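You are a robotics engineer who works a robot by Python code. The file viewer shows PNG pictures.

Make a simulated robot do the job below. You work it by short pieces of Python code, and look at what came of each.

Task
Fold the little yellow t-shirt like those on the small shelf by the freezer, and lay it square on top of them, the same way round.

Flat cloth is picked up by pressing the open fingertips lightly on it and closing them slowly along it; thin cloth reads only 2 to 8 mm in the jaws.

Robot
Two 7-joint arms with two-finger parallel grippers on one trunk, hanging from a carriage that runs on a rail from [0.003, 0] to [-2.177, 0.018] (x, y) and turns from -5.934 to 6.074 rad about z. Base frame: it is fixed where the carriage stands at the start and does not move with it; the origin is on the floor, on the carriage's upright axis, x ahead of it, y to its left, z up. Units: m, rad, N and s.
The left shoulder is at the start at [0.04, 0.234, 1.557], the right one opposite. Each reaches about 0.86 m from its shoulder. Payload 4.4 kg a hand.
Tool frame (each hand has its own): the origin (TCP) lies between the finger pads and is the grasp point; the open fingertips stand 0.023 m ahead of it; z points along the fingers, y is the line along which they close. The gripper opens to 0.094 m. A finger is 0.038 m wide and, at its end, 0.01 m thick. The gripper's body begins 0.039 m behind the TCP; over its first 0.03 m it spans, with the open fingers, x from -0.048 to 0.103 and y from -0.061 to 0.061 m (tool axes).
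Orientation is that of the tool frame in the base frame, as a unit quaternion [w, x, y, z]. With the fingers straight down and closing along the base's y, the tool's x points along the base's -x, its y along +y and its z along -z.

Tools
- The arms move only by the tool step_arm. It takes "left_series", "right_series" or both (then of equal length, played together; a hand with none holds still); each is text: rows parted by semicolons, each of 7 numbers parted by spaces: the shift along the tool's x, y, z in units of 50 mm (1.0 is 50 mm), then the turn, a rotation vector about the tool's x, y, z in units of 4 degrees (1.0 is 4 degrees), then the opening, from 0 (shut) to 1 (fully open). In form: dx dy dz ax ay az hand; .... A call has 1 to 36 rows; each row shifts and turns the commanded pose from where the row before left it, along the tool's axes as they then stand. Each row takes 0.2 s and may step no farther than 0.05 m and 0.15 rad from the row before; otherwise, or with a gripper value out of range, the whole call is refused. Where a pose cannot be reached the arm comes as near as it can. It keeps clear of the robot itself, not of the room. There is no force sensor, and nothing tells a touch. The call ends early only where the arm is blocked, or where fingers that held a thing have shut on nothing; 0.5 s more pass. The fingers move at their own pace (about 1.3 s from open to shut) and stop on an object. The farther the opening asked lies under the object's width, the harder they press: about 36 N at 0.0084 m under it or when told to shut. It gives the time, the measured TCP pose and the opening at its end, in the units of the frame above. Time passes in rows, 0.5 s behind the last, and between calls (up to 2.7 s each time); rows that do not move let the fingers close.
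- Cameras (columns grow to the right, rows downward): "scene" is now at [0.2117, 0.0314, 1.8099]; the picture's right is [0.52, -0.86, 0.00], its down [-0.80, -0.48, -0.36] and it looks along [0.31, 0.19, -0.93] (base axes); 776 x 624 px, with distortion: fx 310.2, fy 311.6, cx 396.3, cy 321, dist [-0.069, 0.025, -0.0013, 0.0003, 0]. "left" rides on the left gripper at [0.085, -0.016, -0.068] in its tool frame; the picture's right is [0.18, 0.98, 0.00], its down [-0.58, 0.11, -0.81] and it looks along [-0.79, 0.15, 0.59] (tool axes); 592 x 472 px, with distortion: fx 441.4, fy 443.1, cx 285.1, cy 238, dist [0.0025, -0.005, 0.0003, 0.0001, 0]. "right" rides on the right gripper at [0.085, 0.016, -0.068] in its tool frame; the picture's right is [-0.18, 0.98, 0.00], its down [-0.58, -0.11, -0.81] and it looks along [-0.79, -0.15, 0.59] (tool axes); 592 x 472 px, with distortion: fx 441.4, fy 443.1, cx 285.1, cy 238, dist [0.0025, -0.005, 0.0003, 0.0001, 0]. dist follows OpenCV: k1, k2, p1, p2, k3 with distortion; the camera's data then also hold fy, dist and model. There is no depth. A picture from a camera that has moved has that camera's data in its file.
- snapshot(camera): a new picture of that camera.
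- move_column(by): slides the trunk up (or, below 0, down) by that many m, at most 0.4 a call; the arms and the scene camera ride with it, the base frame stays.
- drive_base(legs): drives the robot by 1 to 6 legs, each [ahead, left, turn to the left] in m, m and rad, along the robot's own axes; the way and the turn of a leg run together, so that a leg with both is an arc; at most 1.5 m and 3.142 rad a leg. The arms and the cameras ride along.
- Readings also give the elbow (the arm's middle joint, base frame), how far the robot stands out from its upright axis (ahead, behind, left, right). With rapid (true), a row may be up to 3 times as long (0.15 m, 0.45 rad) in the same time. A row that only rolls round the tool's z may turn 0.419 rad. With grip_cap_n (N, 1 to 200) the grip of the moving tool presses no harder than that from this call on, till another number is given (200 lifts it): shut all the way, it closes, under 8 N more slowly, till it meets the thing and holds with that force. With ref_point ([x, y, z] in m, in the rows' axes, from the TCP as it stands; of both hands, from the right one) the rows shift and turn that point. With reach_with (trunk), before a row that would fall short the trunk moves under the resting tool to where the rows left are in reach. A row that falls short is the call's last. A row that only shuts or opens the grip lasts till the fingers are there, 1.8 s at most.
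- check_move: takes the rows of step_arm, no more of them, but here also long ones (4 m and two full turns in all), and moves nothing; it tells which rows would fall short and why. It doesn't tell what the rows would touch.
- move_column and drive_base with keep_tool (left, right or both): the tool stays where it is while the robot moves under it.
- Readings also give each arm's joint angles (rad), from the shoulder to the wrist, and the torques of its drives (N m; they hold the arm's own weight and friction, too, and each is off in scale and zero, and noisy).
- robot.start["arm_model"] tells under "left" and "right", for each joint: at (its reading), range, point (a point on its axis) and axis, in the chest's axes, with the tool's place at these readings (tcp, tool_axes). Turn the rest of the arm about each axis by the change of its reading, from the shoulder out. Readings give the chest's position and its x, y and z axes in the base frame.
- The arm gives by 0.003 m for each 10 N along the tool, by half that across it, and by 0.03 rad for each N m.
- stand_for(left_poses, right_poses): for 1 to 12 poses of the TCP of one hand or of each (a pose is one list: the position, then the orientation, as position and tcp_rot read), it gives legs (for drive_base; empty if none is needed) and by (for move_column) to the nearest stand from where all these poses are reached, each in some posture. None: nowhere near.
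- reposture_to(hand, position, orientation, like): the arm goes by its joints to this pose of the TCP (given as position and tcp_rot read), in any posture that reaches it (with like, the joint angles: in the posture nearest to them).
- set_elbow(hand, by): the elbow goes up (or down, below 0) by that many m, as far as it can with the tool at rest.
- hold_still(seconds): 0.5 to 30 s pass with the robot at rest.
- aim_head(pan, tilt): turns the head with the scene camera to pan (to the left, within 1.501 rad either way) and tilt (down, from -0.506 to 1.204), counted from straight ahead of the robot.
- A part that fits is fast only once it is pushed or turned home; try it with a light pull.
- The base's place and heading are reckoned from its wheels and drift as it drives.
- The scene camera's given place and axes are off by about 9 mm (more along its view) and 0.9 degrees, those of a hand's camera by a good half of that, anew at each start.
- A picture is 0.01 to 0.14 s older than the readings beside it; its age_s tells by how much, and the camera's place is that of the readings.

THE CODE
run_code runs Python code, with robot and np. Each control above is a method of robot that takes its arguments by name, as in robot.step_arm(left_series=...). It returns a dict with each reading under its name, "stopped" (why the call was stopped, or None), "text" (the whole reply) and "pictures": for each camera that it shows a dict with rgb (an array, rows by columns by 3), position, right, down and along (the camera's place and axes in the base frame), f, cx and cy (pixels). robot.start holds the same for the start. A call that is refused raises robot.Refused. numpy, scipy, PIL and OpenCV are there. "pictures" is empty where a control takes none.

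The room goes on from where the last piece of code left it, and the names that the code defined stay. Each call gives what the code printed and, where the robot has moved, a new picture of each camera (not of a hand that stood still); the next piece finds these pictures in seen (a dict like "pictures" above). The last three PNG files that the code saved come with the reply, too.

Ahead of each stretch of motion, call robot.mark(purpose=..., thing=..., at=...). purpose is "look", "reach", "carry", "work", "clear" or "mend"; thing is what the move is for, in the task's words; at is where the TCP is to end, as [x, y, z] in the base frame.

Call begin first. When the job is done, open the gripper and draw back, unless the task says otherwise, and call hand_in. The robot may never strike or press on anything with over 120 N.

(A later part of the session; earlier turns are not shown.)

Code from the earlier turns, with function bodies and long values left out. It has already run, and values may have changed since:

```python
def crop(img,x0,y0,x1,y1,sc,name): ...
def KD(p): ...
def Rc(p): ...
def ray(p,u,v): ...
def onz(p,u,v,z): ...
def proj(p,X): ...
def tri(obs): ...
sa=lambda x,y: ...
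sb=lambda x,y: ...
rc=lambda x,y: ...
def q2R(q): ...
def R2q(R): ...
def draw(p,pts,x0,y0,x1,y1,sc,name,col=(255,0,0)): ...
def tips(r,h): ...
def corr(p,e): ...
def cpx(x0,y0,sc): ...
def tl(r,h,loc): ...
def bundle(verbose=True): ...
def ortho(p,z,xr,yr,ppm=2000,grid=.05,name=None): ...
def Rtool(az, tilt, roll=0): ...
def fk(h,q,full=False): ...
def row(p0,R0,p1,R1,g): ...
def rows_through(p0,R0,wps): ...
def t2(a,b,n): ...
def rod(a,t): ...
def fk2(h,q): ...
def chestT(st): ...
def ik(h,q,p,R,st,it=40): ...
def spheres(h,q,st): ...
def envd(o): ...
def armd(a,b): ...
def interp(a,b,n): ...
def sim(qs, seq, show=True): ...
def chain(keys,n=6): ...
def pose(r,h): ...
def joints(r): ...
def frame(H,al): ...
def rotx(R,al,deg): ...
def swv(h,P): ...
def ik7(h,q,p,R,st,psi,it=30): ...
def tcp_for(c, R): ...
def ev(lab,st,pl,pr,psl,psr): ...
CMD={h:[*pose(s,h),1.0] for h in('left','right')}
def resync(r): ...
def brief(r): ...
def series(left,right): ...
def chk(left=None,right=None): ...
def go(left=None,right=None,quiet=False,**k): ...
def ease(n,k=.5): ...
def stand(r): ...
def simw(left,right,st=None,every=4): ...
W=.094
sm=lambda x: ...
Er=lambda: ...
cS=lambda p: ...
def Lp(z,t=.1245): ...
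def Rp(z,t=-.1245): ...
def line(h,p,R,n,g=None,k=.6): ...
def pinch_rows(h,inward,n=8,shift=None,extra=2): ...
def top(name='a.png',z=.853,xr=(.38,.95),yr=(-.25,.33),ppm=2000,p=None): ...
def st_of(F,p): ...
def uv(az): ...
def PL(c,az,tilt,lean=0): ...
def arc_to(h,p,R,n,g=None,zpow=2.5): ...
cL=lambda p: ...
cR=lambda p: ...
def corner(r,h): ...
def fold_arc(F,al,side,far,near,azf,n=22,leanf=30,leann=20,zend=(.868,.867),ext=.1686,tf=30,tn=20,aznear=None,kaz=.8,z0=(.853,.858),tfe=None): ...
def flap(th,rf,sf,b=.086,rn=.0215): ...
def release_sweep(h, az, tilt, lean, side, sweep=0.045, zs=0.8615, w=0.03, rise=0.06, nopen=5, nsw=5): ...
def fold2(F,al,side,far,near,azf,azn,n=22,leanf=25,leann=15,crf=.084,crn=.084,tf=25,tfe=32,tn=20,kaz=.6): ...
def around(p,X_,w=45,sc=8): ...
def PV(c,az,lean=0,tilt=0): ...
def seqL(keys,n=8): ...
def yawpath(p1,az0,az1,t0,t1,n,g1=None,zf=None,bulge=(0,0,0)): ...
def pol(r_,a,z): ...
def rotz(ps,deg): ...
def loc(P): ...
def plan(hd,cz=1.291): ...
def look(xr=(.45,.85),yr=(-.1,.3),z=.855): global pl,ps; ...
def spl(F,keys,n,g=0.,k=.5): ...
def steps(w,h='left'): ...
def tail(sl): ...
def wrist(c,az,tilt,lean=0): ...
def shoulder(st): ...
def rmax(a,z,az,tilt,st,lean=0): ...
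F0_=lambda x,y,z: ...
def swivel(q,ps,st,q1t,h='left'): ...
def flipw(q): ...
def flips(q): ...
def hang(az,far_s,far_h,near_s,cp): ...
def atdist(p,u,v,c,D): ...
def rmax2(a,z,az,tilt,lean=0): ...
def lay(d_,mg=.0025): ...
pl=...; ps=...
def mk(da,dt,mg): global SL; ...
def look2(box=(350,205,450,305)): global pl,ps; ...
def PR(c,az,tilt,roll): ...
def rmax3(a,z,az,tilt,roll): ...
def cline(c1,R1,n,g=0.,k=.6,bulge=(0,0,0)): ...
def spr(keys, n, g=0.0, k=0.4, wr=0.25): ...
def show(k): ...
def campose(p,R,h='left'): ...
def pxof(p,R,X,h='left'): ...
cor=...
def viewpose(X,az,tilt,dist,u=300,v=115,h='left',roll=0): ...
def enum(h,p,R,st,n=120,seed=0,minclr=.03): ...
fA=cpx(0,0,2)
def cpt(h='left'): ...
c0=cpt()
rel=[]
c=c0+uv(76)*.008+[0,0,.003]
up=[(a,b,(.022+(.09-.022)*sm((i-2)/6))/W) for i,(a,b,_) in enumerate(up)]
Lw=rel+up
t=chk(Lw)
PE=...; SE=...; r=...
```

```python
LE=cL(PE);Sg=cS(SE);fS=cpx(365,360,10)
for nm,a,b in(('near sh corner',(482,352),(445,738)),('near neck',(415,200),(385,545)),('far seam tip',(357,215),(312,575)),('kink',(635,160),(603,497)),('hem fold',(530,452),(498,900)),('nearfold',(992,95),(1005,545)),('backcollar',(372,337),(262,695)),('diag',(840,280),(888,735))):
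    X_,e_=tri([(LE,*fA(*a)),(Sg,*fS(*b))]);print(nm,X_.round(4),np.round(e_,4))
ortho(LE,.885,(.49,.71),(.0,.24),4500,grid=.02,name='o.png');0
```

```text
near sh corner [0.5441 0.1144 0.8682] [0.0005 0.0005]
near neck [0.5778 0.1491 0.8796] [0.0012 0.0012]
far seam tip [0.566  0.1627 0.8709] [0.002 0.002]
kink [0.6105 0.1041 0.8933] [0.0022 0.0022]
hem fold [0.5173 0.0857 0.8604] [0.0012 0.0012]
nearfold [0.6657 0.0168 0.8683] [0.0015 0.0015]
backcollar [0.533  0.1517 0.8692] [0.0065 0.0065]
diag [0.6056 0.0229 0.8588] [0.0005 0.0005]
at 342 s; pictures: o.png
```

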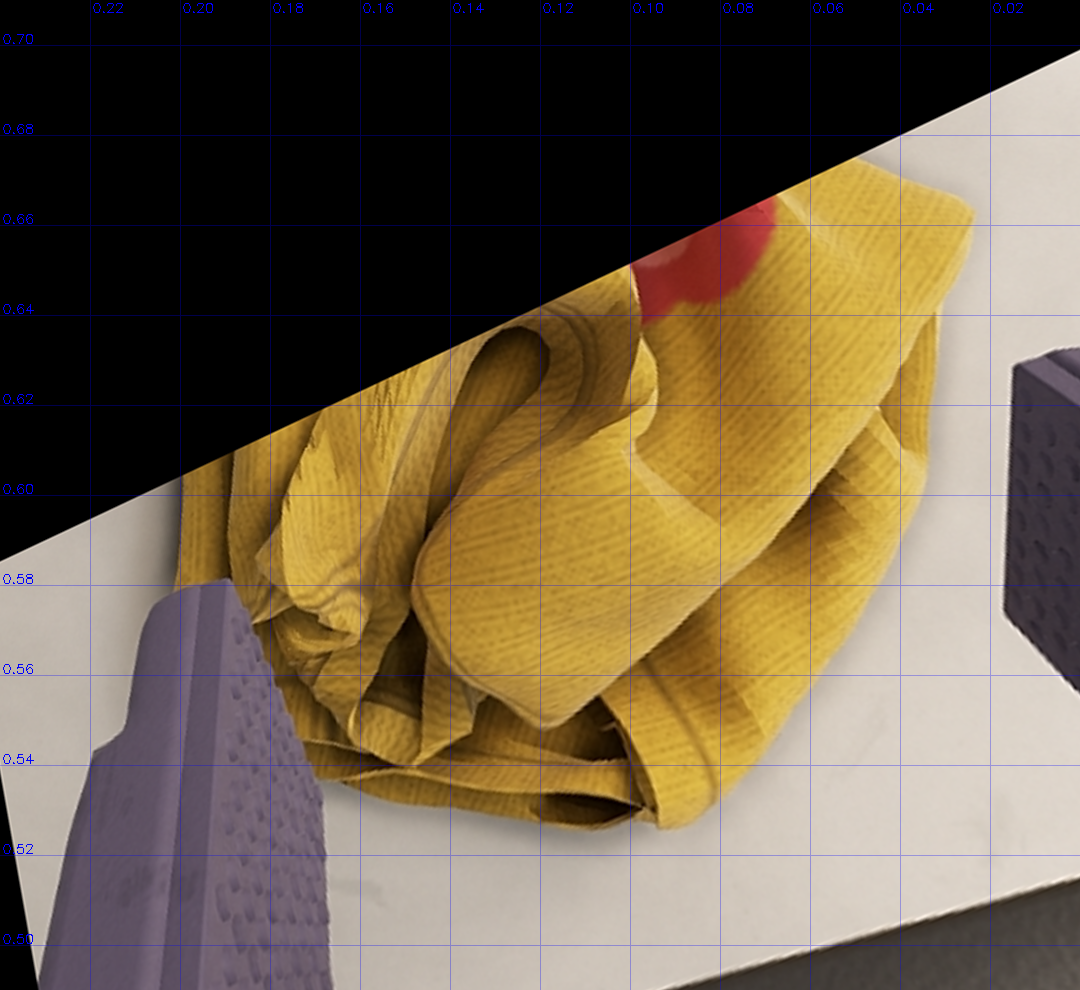

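```python
cN=np.array([.556,.157,0]);azs=-10;ts=12
Lw=arc_to('left',*PR(cN+[0,0,.900],azs,ts,0),10,g=0.,zpow=1.6)
Lw=[(a,b,max(0,.09/W*(1-(i+1)/7))) for i,(a,b,_) in enumerate(Lw)]
Lw+=[(*PR(cN+[0,0,z],azs,ts,0),0.) for z in(.888,.877,.868,.862)]
print(steps(Lw));t=chk(Lw);q=simw(Lw,None,every=4)
if 'every row' in t:
    robot.mark(purpose='mend',thing='neck of the yellow t-shirt',at=[float(x) for x in Lw[-1][0]])
    r=go(Lw);look2((365,360,485,470))
```

```text
(np.float64(0.0154), 0.071)
check: every row is in reach
0       err 0.000 0.000 arms 0.345 L wall 0.064 R table 0.262 elb [0.49 0.31 1.41] [-0.21 -0.53  1.18] [ 0.2  2.  -1.   2.4 -2.4  1.   2.2] [ 1.3  0.8 -1.4  2.   1.1 -1.4 -2.2]
4       err 0.000 0.000 arms 0.345 L wall 0.069 R table 0.262 elb [0.49 0.31 1.41] [-0.21 -0.53  1.18] [ 0.1  2.1 -1.1  2.3 -2.4  0.7  2.1] [ 1.3  0.8 -1.4  2.   1.1 -1.4 -2.2]
8       err 0.000 0.000 arms 0.345 L wall 0.075 R table 0.262 elb [0.51 0.3  1.38] [-0.21 -0.53  1.18] [ 0.   2.  -1.1  2.2 -2.4  0.5  1.9] [ 1.3  0.8 -1.4  2.   1.1 -1.4 -2.2]
12      err 0.000 0.000 arms 0.345 L wall 0.070 R table 0.262 elb [0.52 0.31 1.35] [-0.21 -0.53  1.18] [-0.   1.9 -1.1  2.2 -2.5  0.5  1.8] [ 1.3  0.8 -1.4  2.   1.1 -1.4 -2.2]
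13      err 0.000 0.000 arms 0.345 L wall 0.069 R table 0.262 elb [0.52 0.31 1.34] [-0.21 -0.53  1.18] [-0.   1.9 -1.1  2.1 -2.5  0.5  1.8] [ 1.3  0.8 -1.4  2.   1.1 -1.4 -2.2]
worst [0.0002 0.    ] [0.3447 0.0643 0.2616]
t 344.8 stopped None base [-0.0003, 0.001, -0.949] chest [0.0, 0.0, 1.2618]
left [0.5699 0.1548 0.8882] dev mm [ 0.3  0.2 -0.2] deg 0.04 w 0.0 elb [0.52, 0.308, 1.338] 
   q [0.014, 1.85, -1.126, 2.143, -2.499, 0.525, 1.84] tau [5.14, 13.47, 4.56, 0.96, -0.14, 0.12, -0.08]
right [ 0.1519 -0.5195  1.0273] dev mm [-0.1  0.1 -0.1] deg 0.00 w 0.0426 elb [-0.215, -0.533, 1.183] 
   q [1.271, 0.813, -1.44, 2.023, 1.061, -1.37, -2.171] tau [19.44, 4.06, 7.12, 1.58, -0.78, 0.14, 0.19]
at 345 s; pictures: scene, left, l.png, c.png
```

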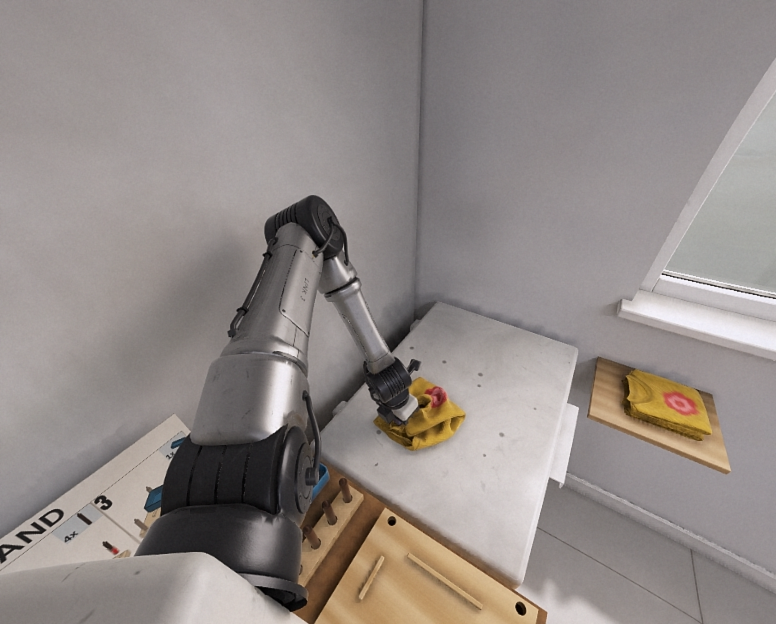

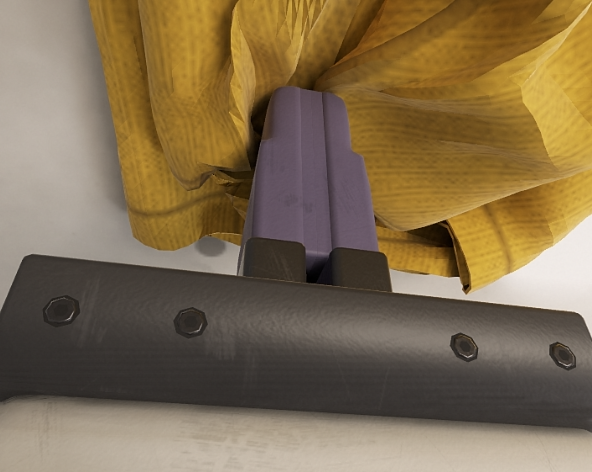

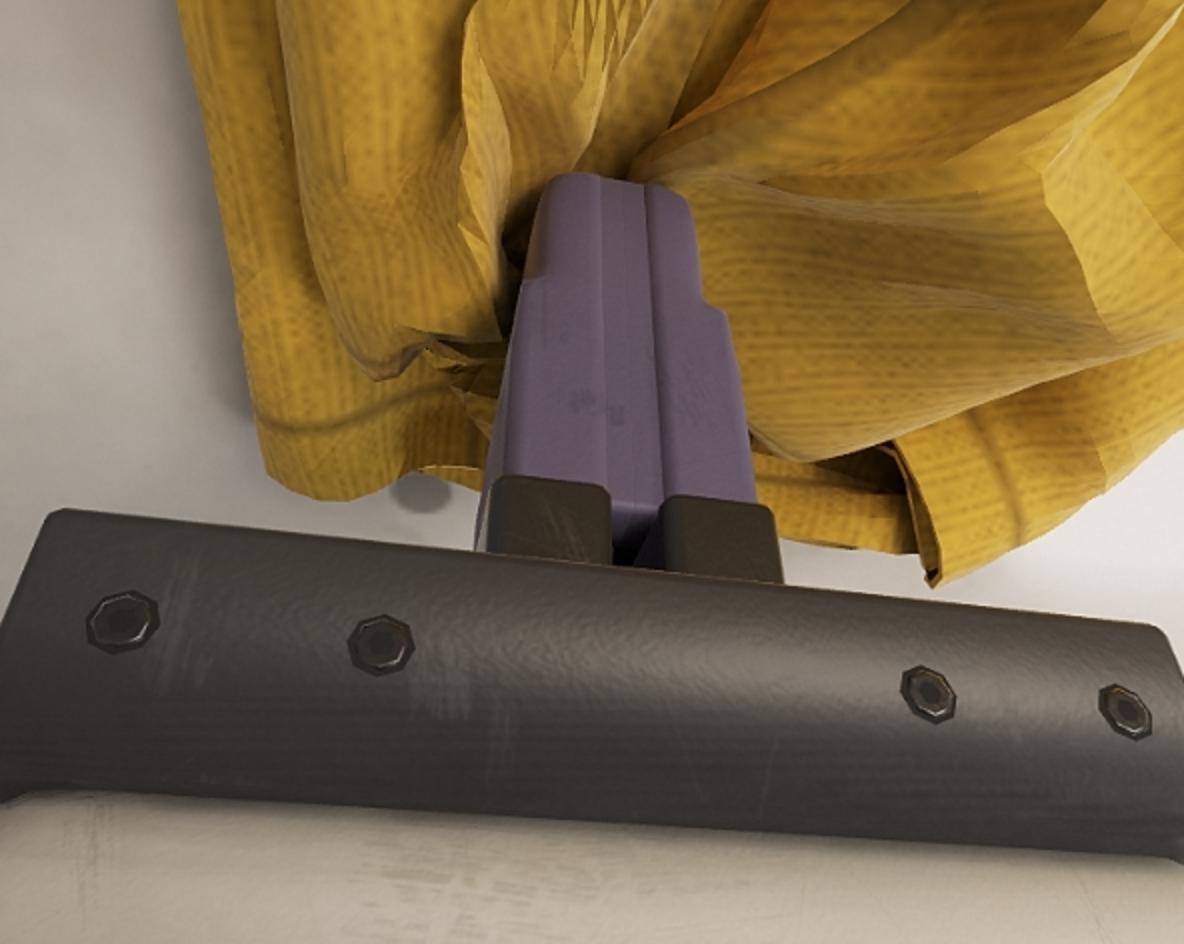

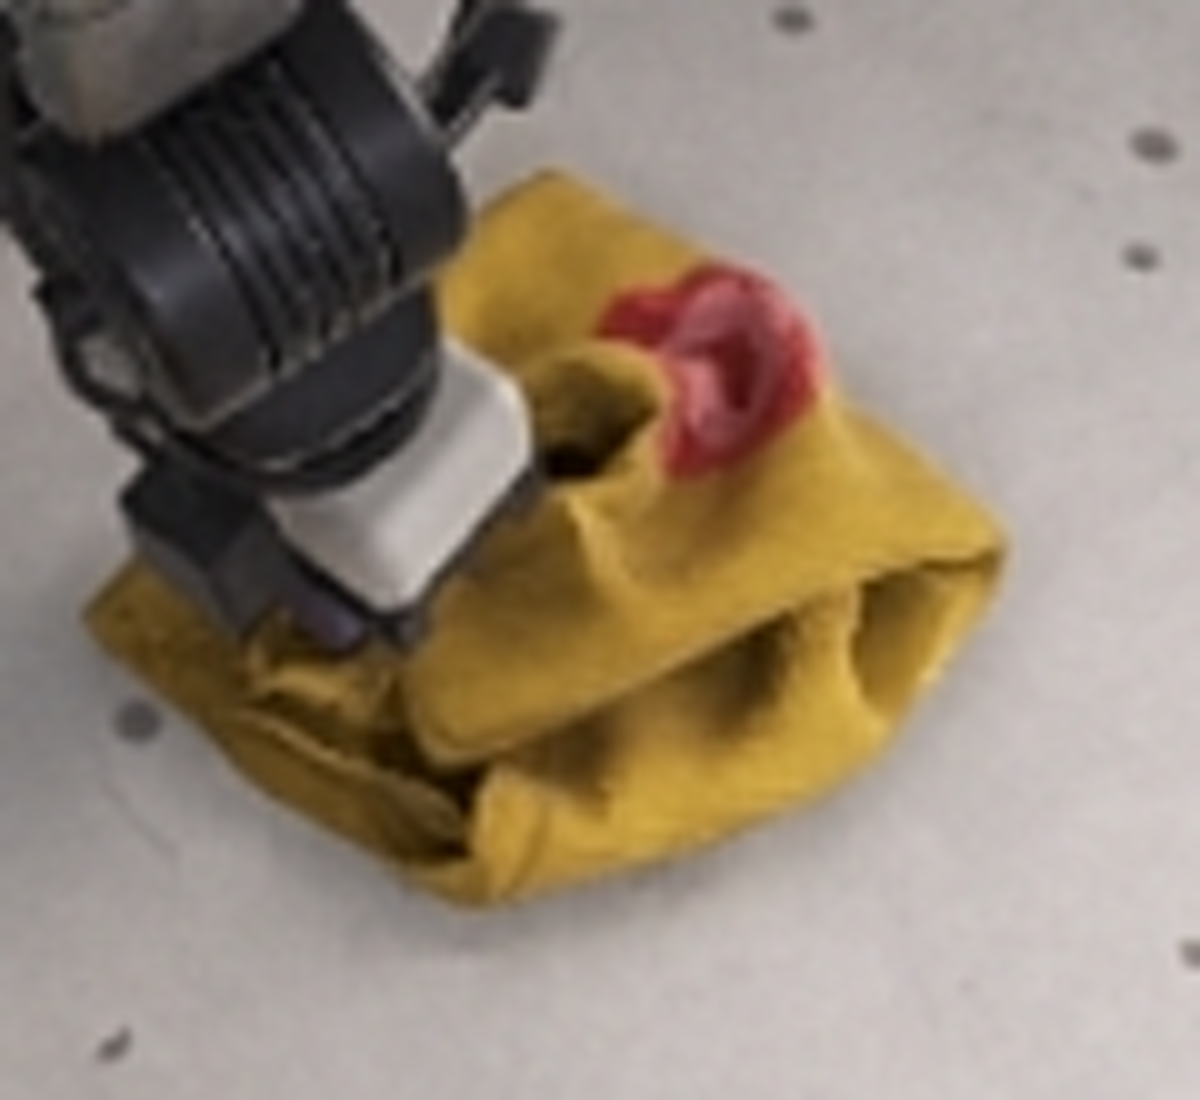

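```python
c0=cpt();n=9;w=.06
Lw=[(*PR(c0+uv(azs-90)*.013*np.clip((i-1)/(n-1),0,1)+[0,0,-.001*min(1,i/3)],azs,ts,0),w/W*min(1,i/n)) for i in range(1,n+2)]
r=go(Lw);look2((365,360,485,470))
```

```text
t 347.5 stopped None base [-0.0003, 0.0011, -0.949] chest [0.0, 0.0, 1.2618]
left [0.5678 0.1425 0.888 ] dev mm [0.5 0.7 0.6] deg 0.20 w 0.0602 elb [0.522, 0.308, 1.332] 
   q [0.016, 1.831, -1.093, 2.155, -2.47, 0.569, 1.819] tau [5.3, 13.03, 5.57, 1.43, -0.03, 0.12, -0.08]
right [ 0.1519 -0.5194  1.0273] dev mm [-0.1  0.2 -0.1] deg 0.00 w 0.0426 elb [-0.215, -0.533, 1.183] 
   q [1.271, 0.813, -1.44, 2.023, 1.061, -1.37, -2.171] tau [19.61, 3.84, 7.09, 1.52, -0.79, 0.05, 0.25]
at 348 s; pictures: scene, left, l.png, c.png
```

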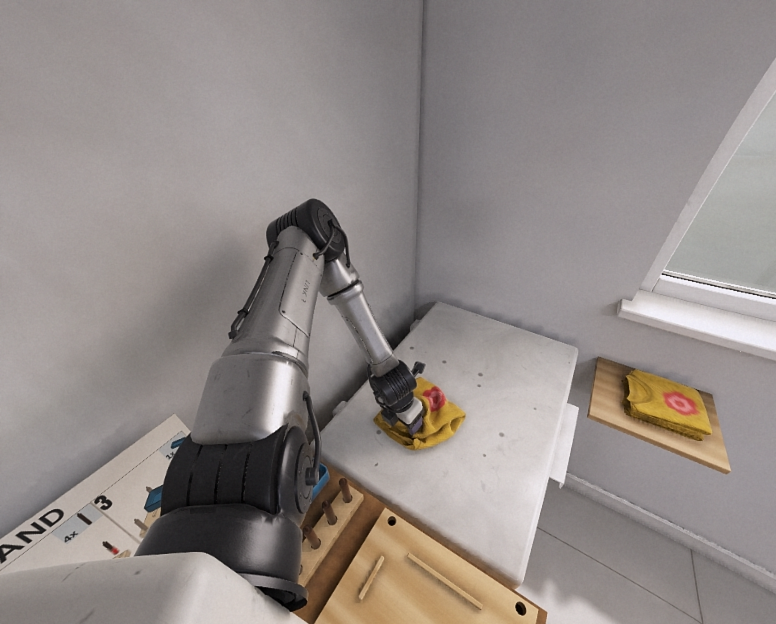

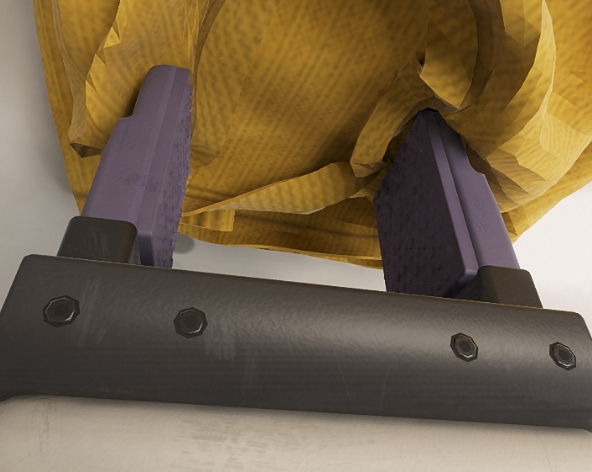

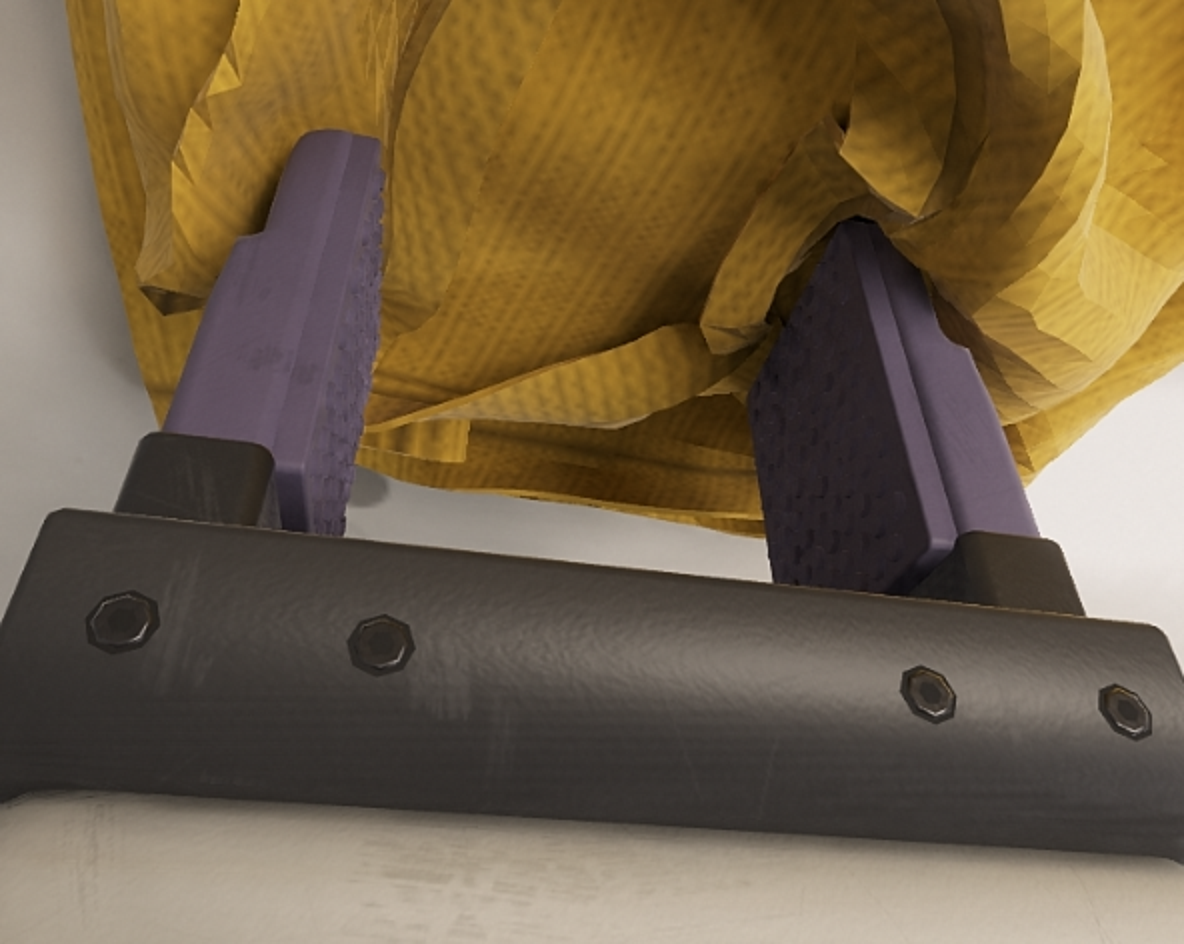

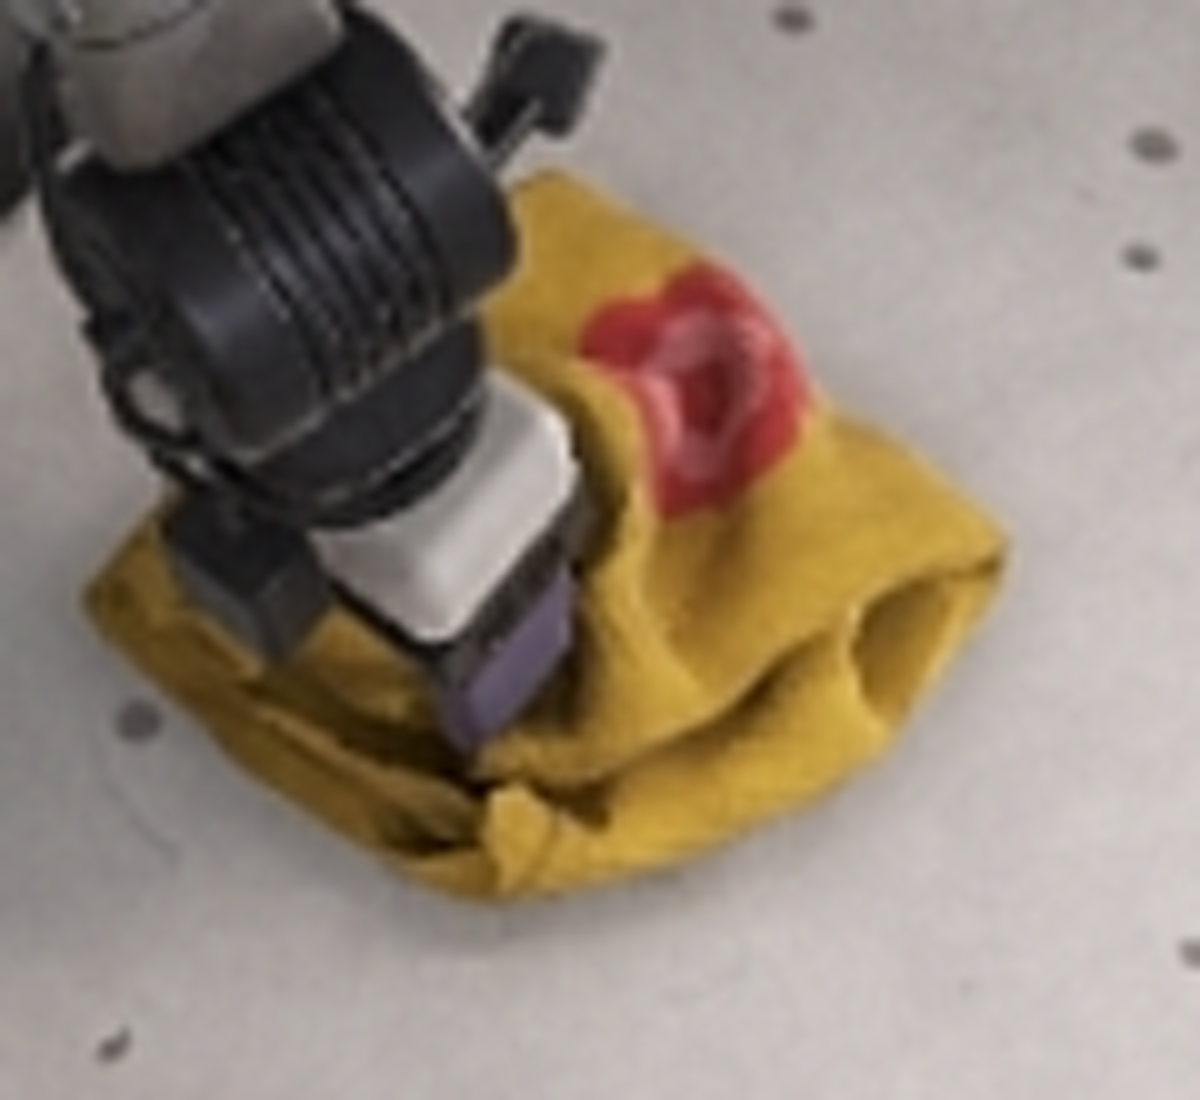

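```python
c0=cpt();w=.06
keys=[(*c0,azs,ts,0),(c0[0],c0[1]-.004,.8565,azs,ts,0),(.548,.08,.8565,azs+7,ts,0),(.54,.015,.8565,azs+14,ts,0)]
Lw=[(*PR((c0[0],c0[1],.857),azs,ts,0),w/W)]+spr([(c0[0],c0[1],.8565,azs,ts,0)]+keys[2:],12,g=w/W,k=.6)
print(steps(Lw));t=chk(Lw);q=simw(Lw,None,every=4)
if 'every row' in t:
    robot.mark(purpose='mend',thing='little yellow t-shirt (slide it between the hands)',at=[float(x) for x in Lw[-1][0]])
    r=go(Lw);look2((400,380,520,490))
```

```text
(np.float64(0.014), 0.027)
check: every row is in reach
0       err 0.000 0.000 arms 0.345 L lid 0.065 R table 0.262 elb [0.52 0.31 1.33] [-0.21 -0.53  1.18] [ 0.   1.8 -1.1  2.1 -2.5  0.6  1.8] [ 1.3  0.8 -1.4  2.   1.1 -1.4 -2.2]
4       err 0.000 0.000 arms 0.345 L lid 0.065 R table 0.262 elb [0.53 0.31 1.3 ] [-0.21 -0.53  1.18] [ 0.   1.7 -1.   2.2 -2.4  0.7  1.8] [ 1.3  0.8 -1.4  2.   1.1 -1.4 -2.2]
8       err 0.000 0.000 arms 0.345 L lid 0.065 R table 0.262 elb [0.53 0.31 1.25] [-0.21 -0.53  1.18] [ 0.1  1.6 -0.9  2.2 -2.3  1.   1.9] [ 1.3  0.8 -1.4  2.   1.1 -1.4 -2.2]
12      err 0.000 0.000 arms 0.345 L lid 0.065 R table 0.262 elb [0.53 0.3  1.21] [-0.21 -0.53  1.18] [ 0.2  1.5 -0.8  2.2 -2.3  1.1  1.9] [ 1.3  0.8 -1.4  2.   1.1 -1.4 -2.2]
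worst [0.0002 0.    ] [0.3447 0.0646 0.2616]
t 350.6 stopped None base [-0.0003, 0.0011, -0.949] chest [0.0002, 0.0, 1.2618]
left [0.5544 0.0172 0.8843] dev mm [0.6 1.2 1.4] deg 0.34 w 0.0602 elb [0.533, 0.295, 1.209] 
   q [0.166, 1.48, -0.846, 2.161, -2.295, 1.14, 1.881] tau [8.62, 10.87, 8.31, 3.75, -0.13, -0.15, 0.0]
right [ 0.1522 -0.5194  1.0273] dev mm [ 0.2  0.2 -0.1] deg 0.00 w 0.0426 elb [-0.215, -0.533, 1.183] 
   q [1.271, 0.813, -1.44, 2.023, 1.061, -1.37, -2.171] tau [19.77, 4.14, 6.59, 1.63, -0.71, 0.12, 0.2]
at 351 s; pictures: scene, left, l.png, c.png
```

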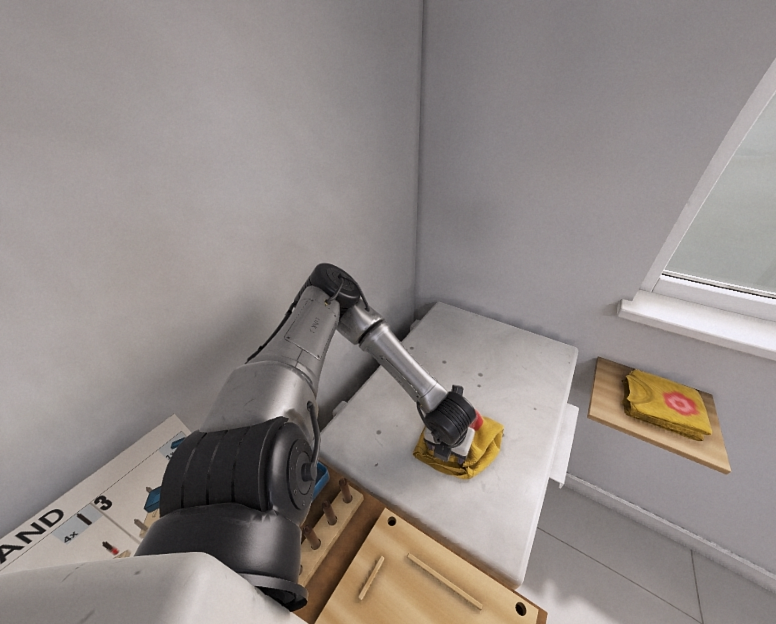

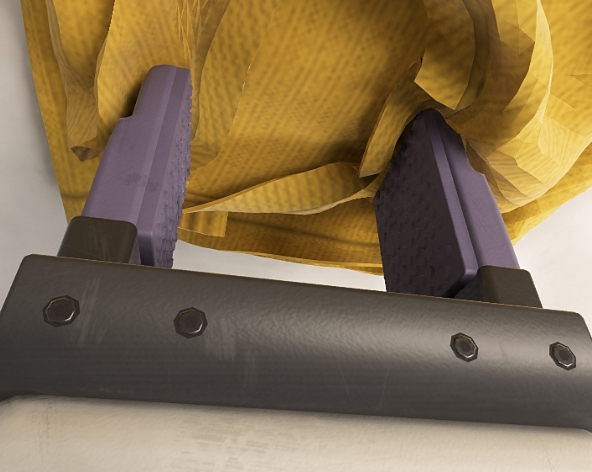

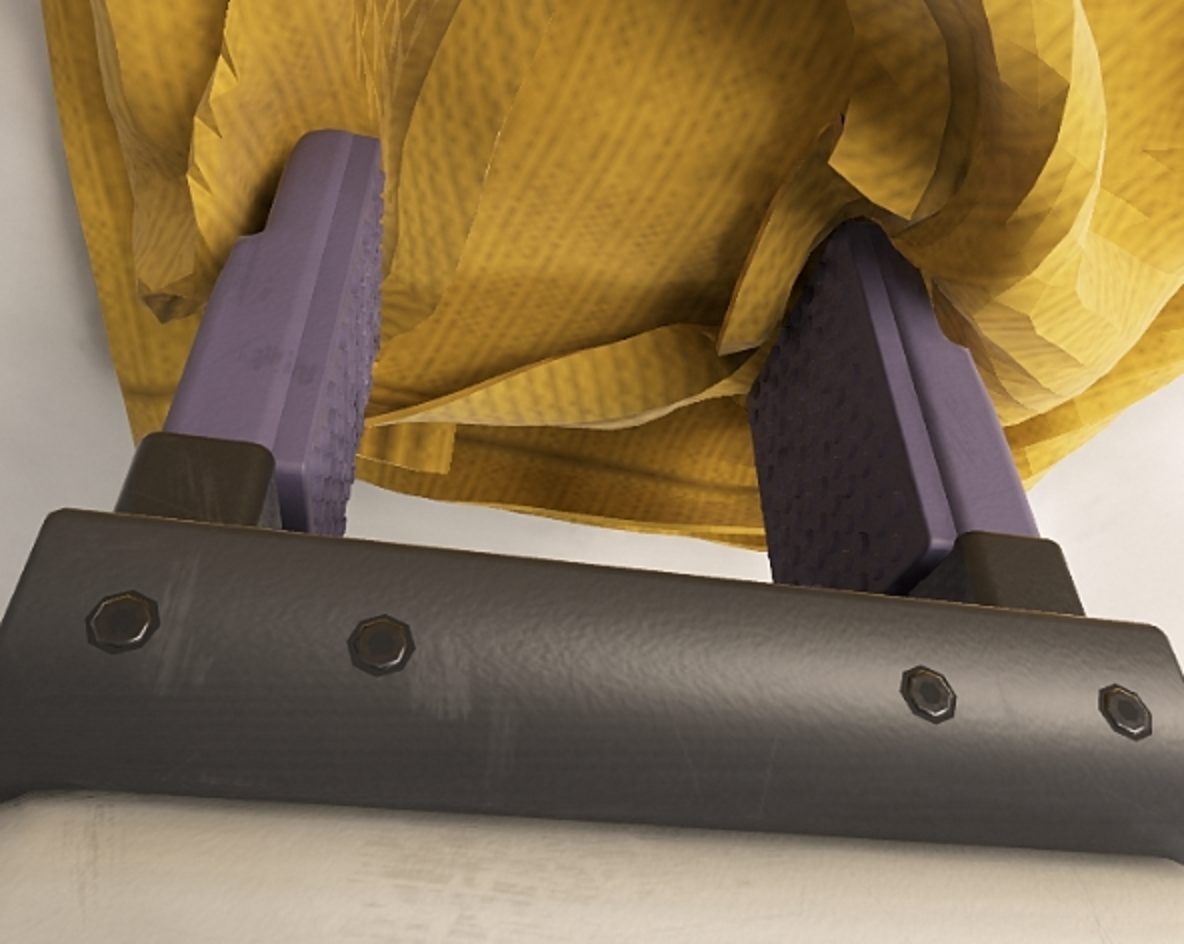

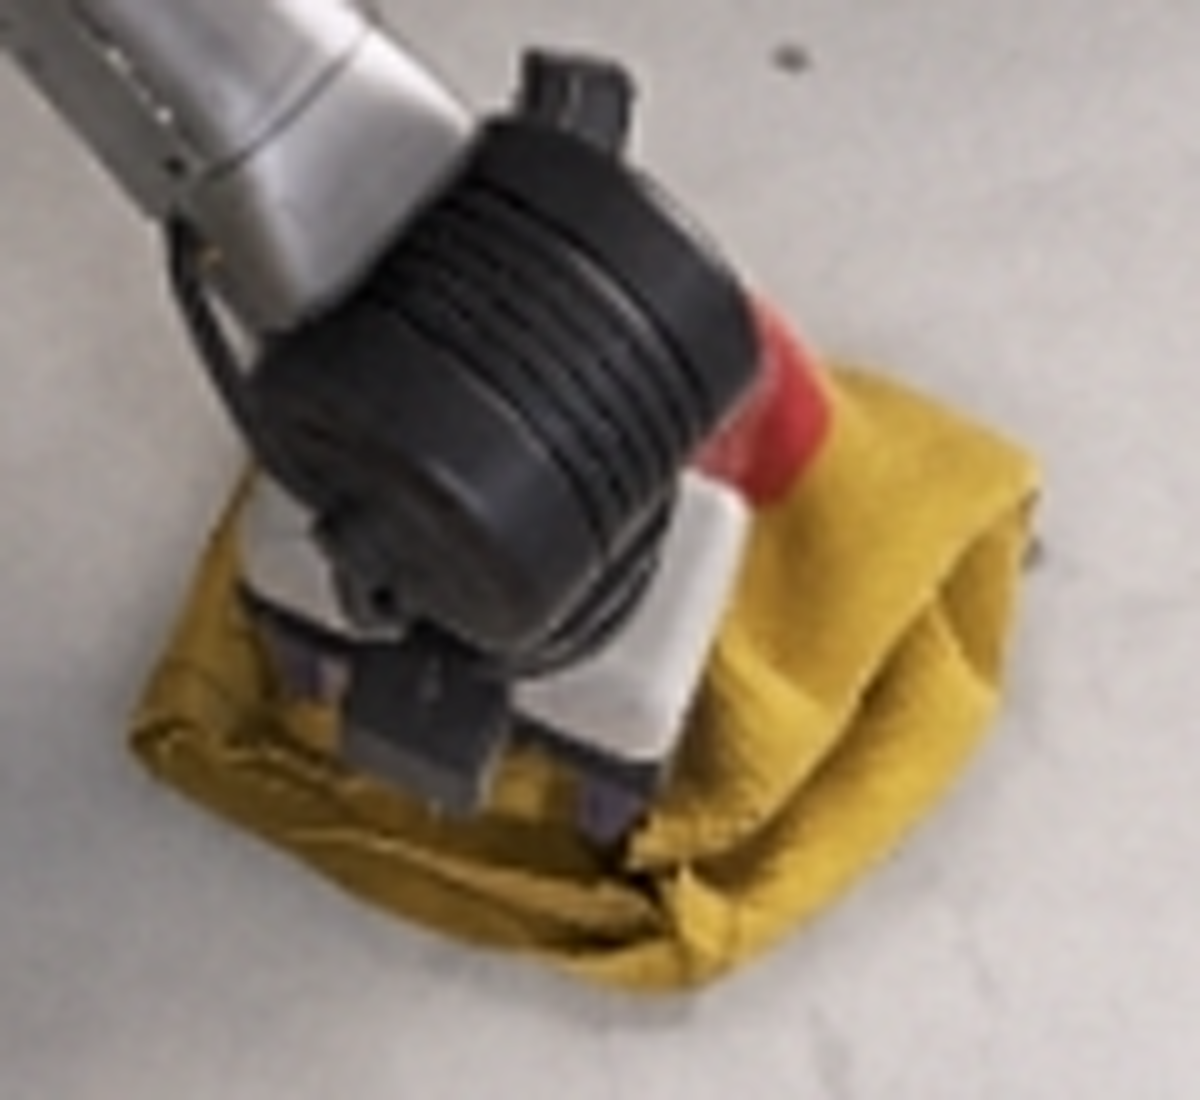

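```python
c0=cpt()
def lookpath(X,az,tilt,dist,n=11,u=295,v=130,rise=.045,g=1.):
    p0,R0,g0=CMD['left'];pv,Rv=viewpose(X,az,tilt,dist,u,v)
    w=[(p0+[0,0,rise*f],R0,g0) for f in(.2,.55,1.)]
    sv=list(CMD['left']);CMD['left']=list(w[-1]);w+=line('left',pv,Rv,n-3,g=g,k=.3);CMD['left']=sv
    return w
for az_,ti_ in((10,30),(25,30),(40,35)):
    Lw=lookpath((.605,.015,.865),az_,ti_,.33);print(az_,Lw[-1][0].round(3),steps(Lw));t=chk(Lw);q=simw(Lw,None,every=5)
```

```text
10 [0.613 0.048 1.086] (np.float64(0.0249), 0.048)
check: every row is in reach
0       err 0.000 0.000 arms 0.345 L lid 0.074 R table 0.262 elb [0.53 0.3  1.21] [-0.21 -0.53  1.18] [ 0.2  1.5 -0.8  2.2 -2.3  1.1  1.9] [ 1.3  0.8 -1.4  2.   1.1 -1.4 -2.2]
5       err 0.000 0.000 arms 0.345 L wall 0.066 R table 0.262 elb [0.53 0.31 1.29] [-0.21 -0.53  1.18] [ 0.2  1.7 -0.8  2.3 -2.2  1.2  1.9] [ 1.3  0.8 -1.4  2.   1.1 -1.4 -2.2]
10      err 0.000 0.000 arms 0.345 L wall 0.051 R table 0.262 elb [0.5  0.32 1.37] [-0.21 -0.53  1.18] [ 0.3  1.9 -0.7  2.4 -2.1  1.2  1.9] [ 1.3  0.8 -1.4  2.   1.1 -1.4 -2.2]
worst [0.0001 0.    ] [0.3447 0.0509 0.2616]
25 [0.604 0.048 1.086] (np.float64(0.0245), 0.07)
check: every row is in reach
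0       err 0.000 0.000 arms 0.345 L lid 0.074 R table 0.262 elb [0.53 0.3  1.21] [-0.21 -0.53  1.18] [ 0.2  1.5 -0.8  2.2 -2.3  1.1  1.9] [ 1.3  0.8 -1.4  2.   1.1 -1.4 -2.2]
5       err 0.000 0.000 arms 0.345 L wall 0.067 R table 0.262 elb [0.53 0.31 1.28] [-0.21 -0.53  1.18] [ 0.3  1.7 -0.8  2.3 -2.2  1.3  2. ] [ 1.3  0.8 -1.4  2.   1.1 -1.4 -2.2]
10      err 0.000 0.000 arms 0.345 L wall 0.055 R table 0.262 elb [0.51 0.32 1.34] [-0.21 -0.53  1.18] [ 0.4  1.8 -0.6  2.3 -2.1  1.5  2.2] [ 1.3  0.8 -1.4  2.   1.1 -1.4 -2.2]
worst [0.0001 0.    ] [0.3447 0.0552 0.2616]
40 [0.581 0.035 1.086] (np.float64(0.0234), 0.108)
check: every row is in reach
0       err 0.000 0.000 arms 0.345 L lid 0.074 R table 0.262 elb [0.53 0.3  1.21] [-0.21 -0.53  1.18] [ 0.2  1.5 -0.8  2.2 -2.3  1.1  1.9] [ 1.3  0.8 -1.4  2.   1.1 -1.4 -2.2]
5       err 0.000 0.000 arms 0.345 L wall 0.072 R table 0.262 elb [0.53 0.3  1.26] [-0.21 -0.53  1.18] [ 0.3  1.6 -0.7  2.3 -2.2  1.4  2.1] [ 1.3  0.8 -1.4  2.   1.1 -1.4 -2.2]
10      err 0.000 0.000 arms 0.345 L wall 0.077 R table 0.262 elb [0.54 0.3  1.26] [-0.21 -0.53  1.18] [ 0.4  1.6 -0.6  2.4 -2.1  1.9  2.4] [ 1.3  0.8 -1.4  2.   1.1 -1.4 -2.2]
worst [0.0001 0.    ] [0.3447 0.0716 0.2616]
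at 353 s; pictures: scene
```

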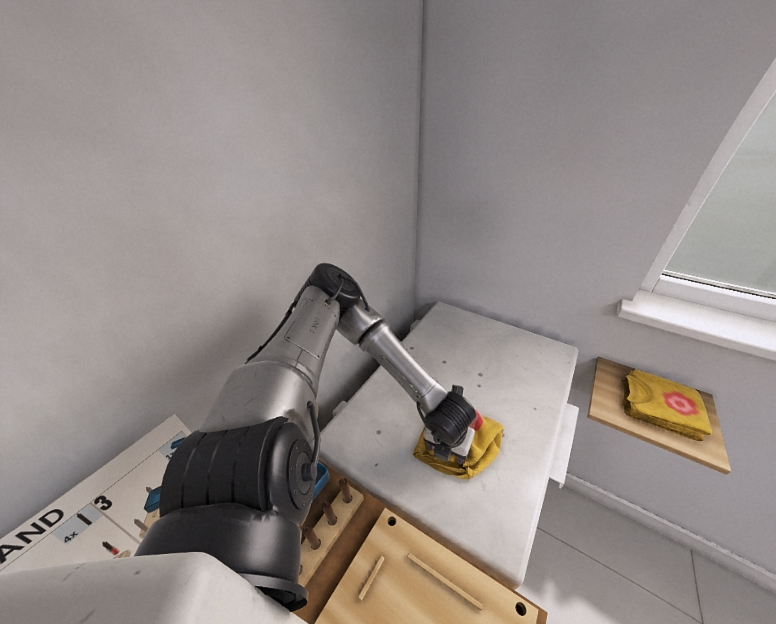

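```python
Lw=lookpath((.61,.012,.865),35,33,.335)
robot.mark(purpose='clear',thing='little yellow t-shirt',at=[float(x) for x in Lw[-1][0]])
r=go(Lw);look2((400,380,520,490));PF=pl;SF=ps
ortho(cL(pl),.87,(.47,.75),(-.13,.15),4000,grid=.02,name='o.png');0
```

```text
t 355.6 stopped None base [-0.0003, 0.0011, -0.949] chest [0.0001, 0.0, 1.2618]
left [0.5935 0.0395 1.0917] dev mm [-0.2  0.6  0.4] deg 0.30 w 0.0941 elb [0.527, 0.309, 1.294] 
   q [0.377, 1.679, -0.562, 2.353, -2.058, 1.763, 2.3] tau [8.6, 11.03, 10.29, 0.54, -0.32, 0.48, -0.01]
right [ 0.152  -0.5194  1.0273] dev mm [ 0.   0.2 -0.1] deg 0.00 w 0.0426 elb [-0.215, -0.533, 1.183] 
   q [1.271, 0.813, -1.44, 2.023, 1.061, -1.37, -2.171] tau [19.57, 3.54, 6.7, 1.44, -0.73, 0.06, 0.22]
at 356 s; pictures: scene, left, l.png, c.png, o.png
```

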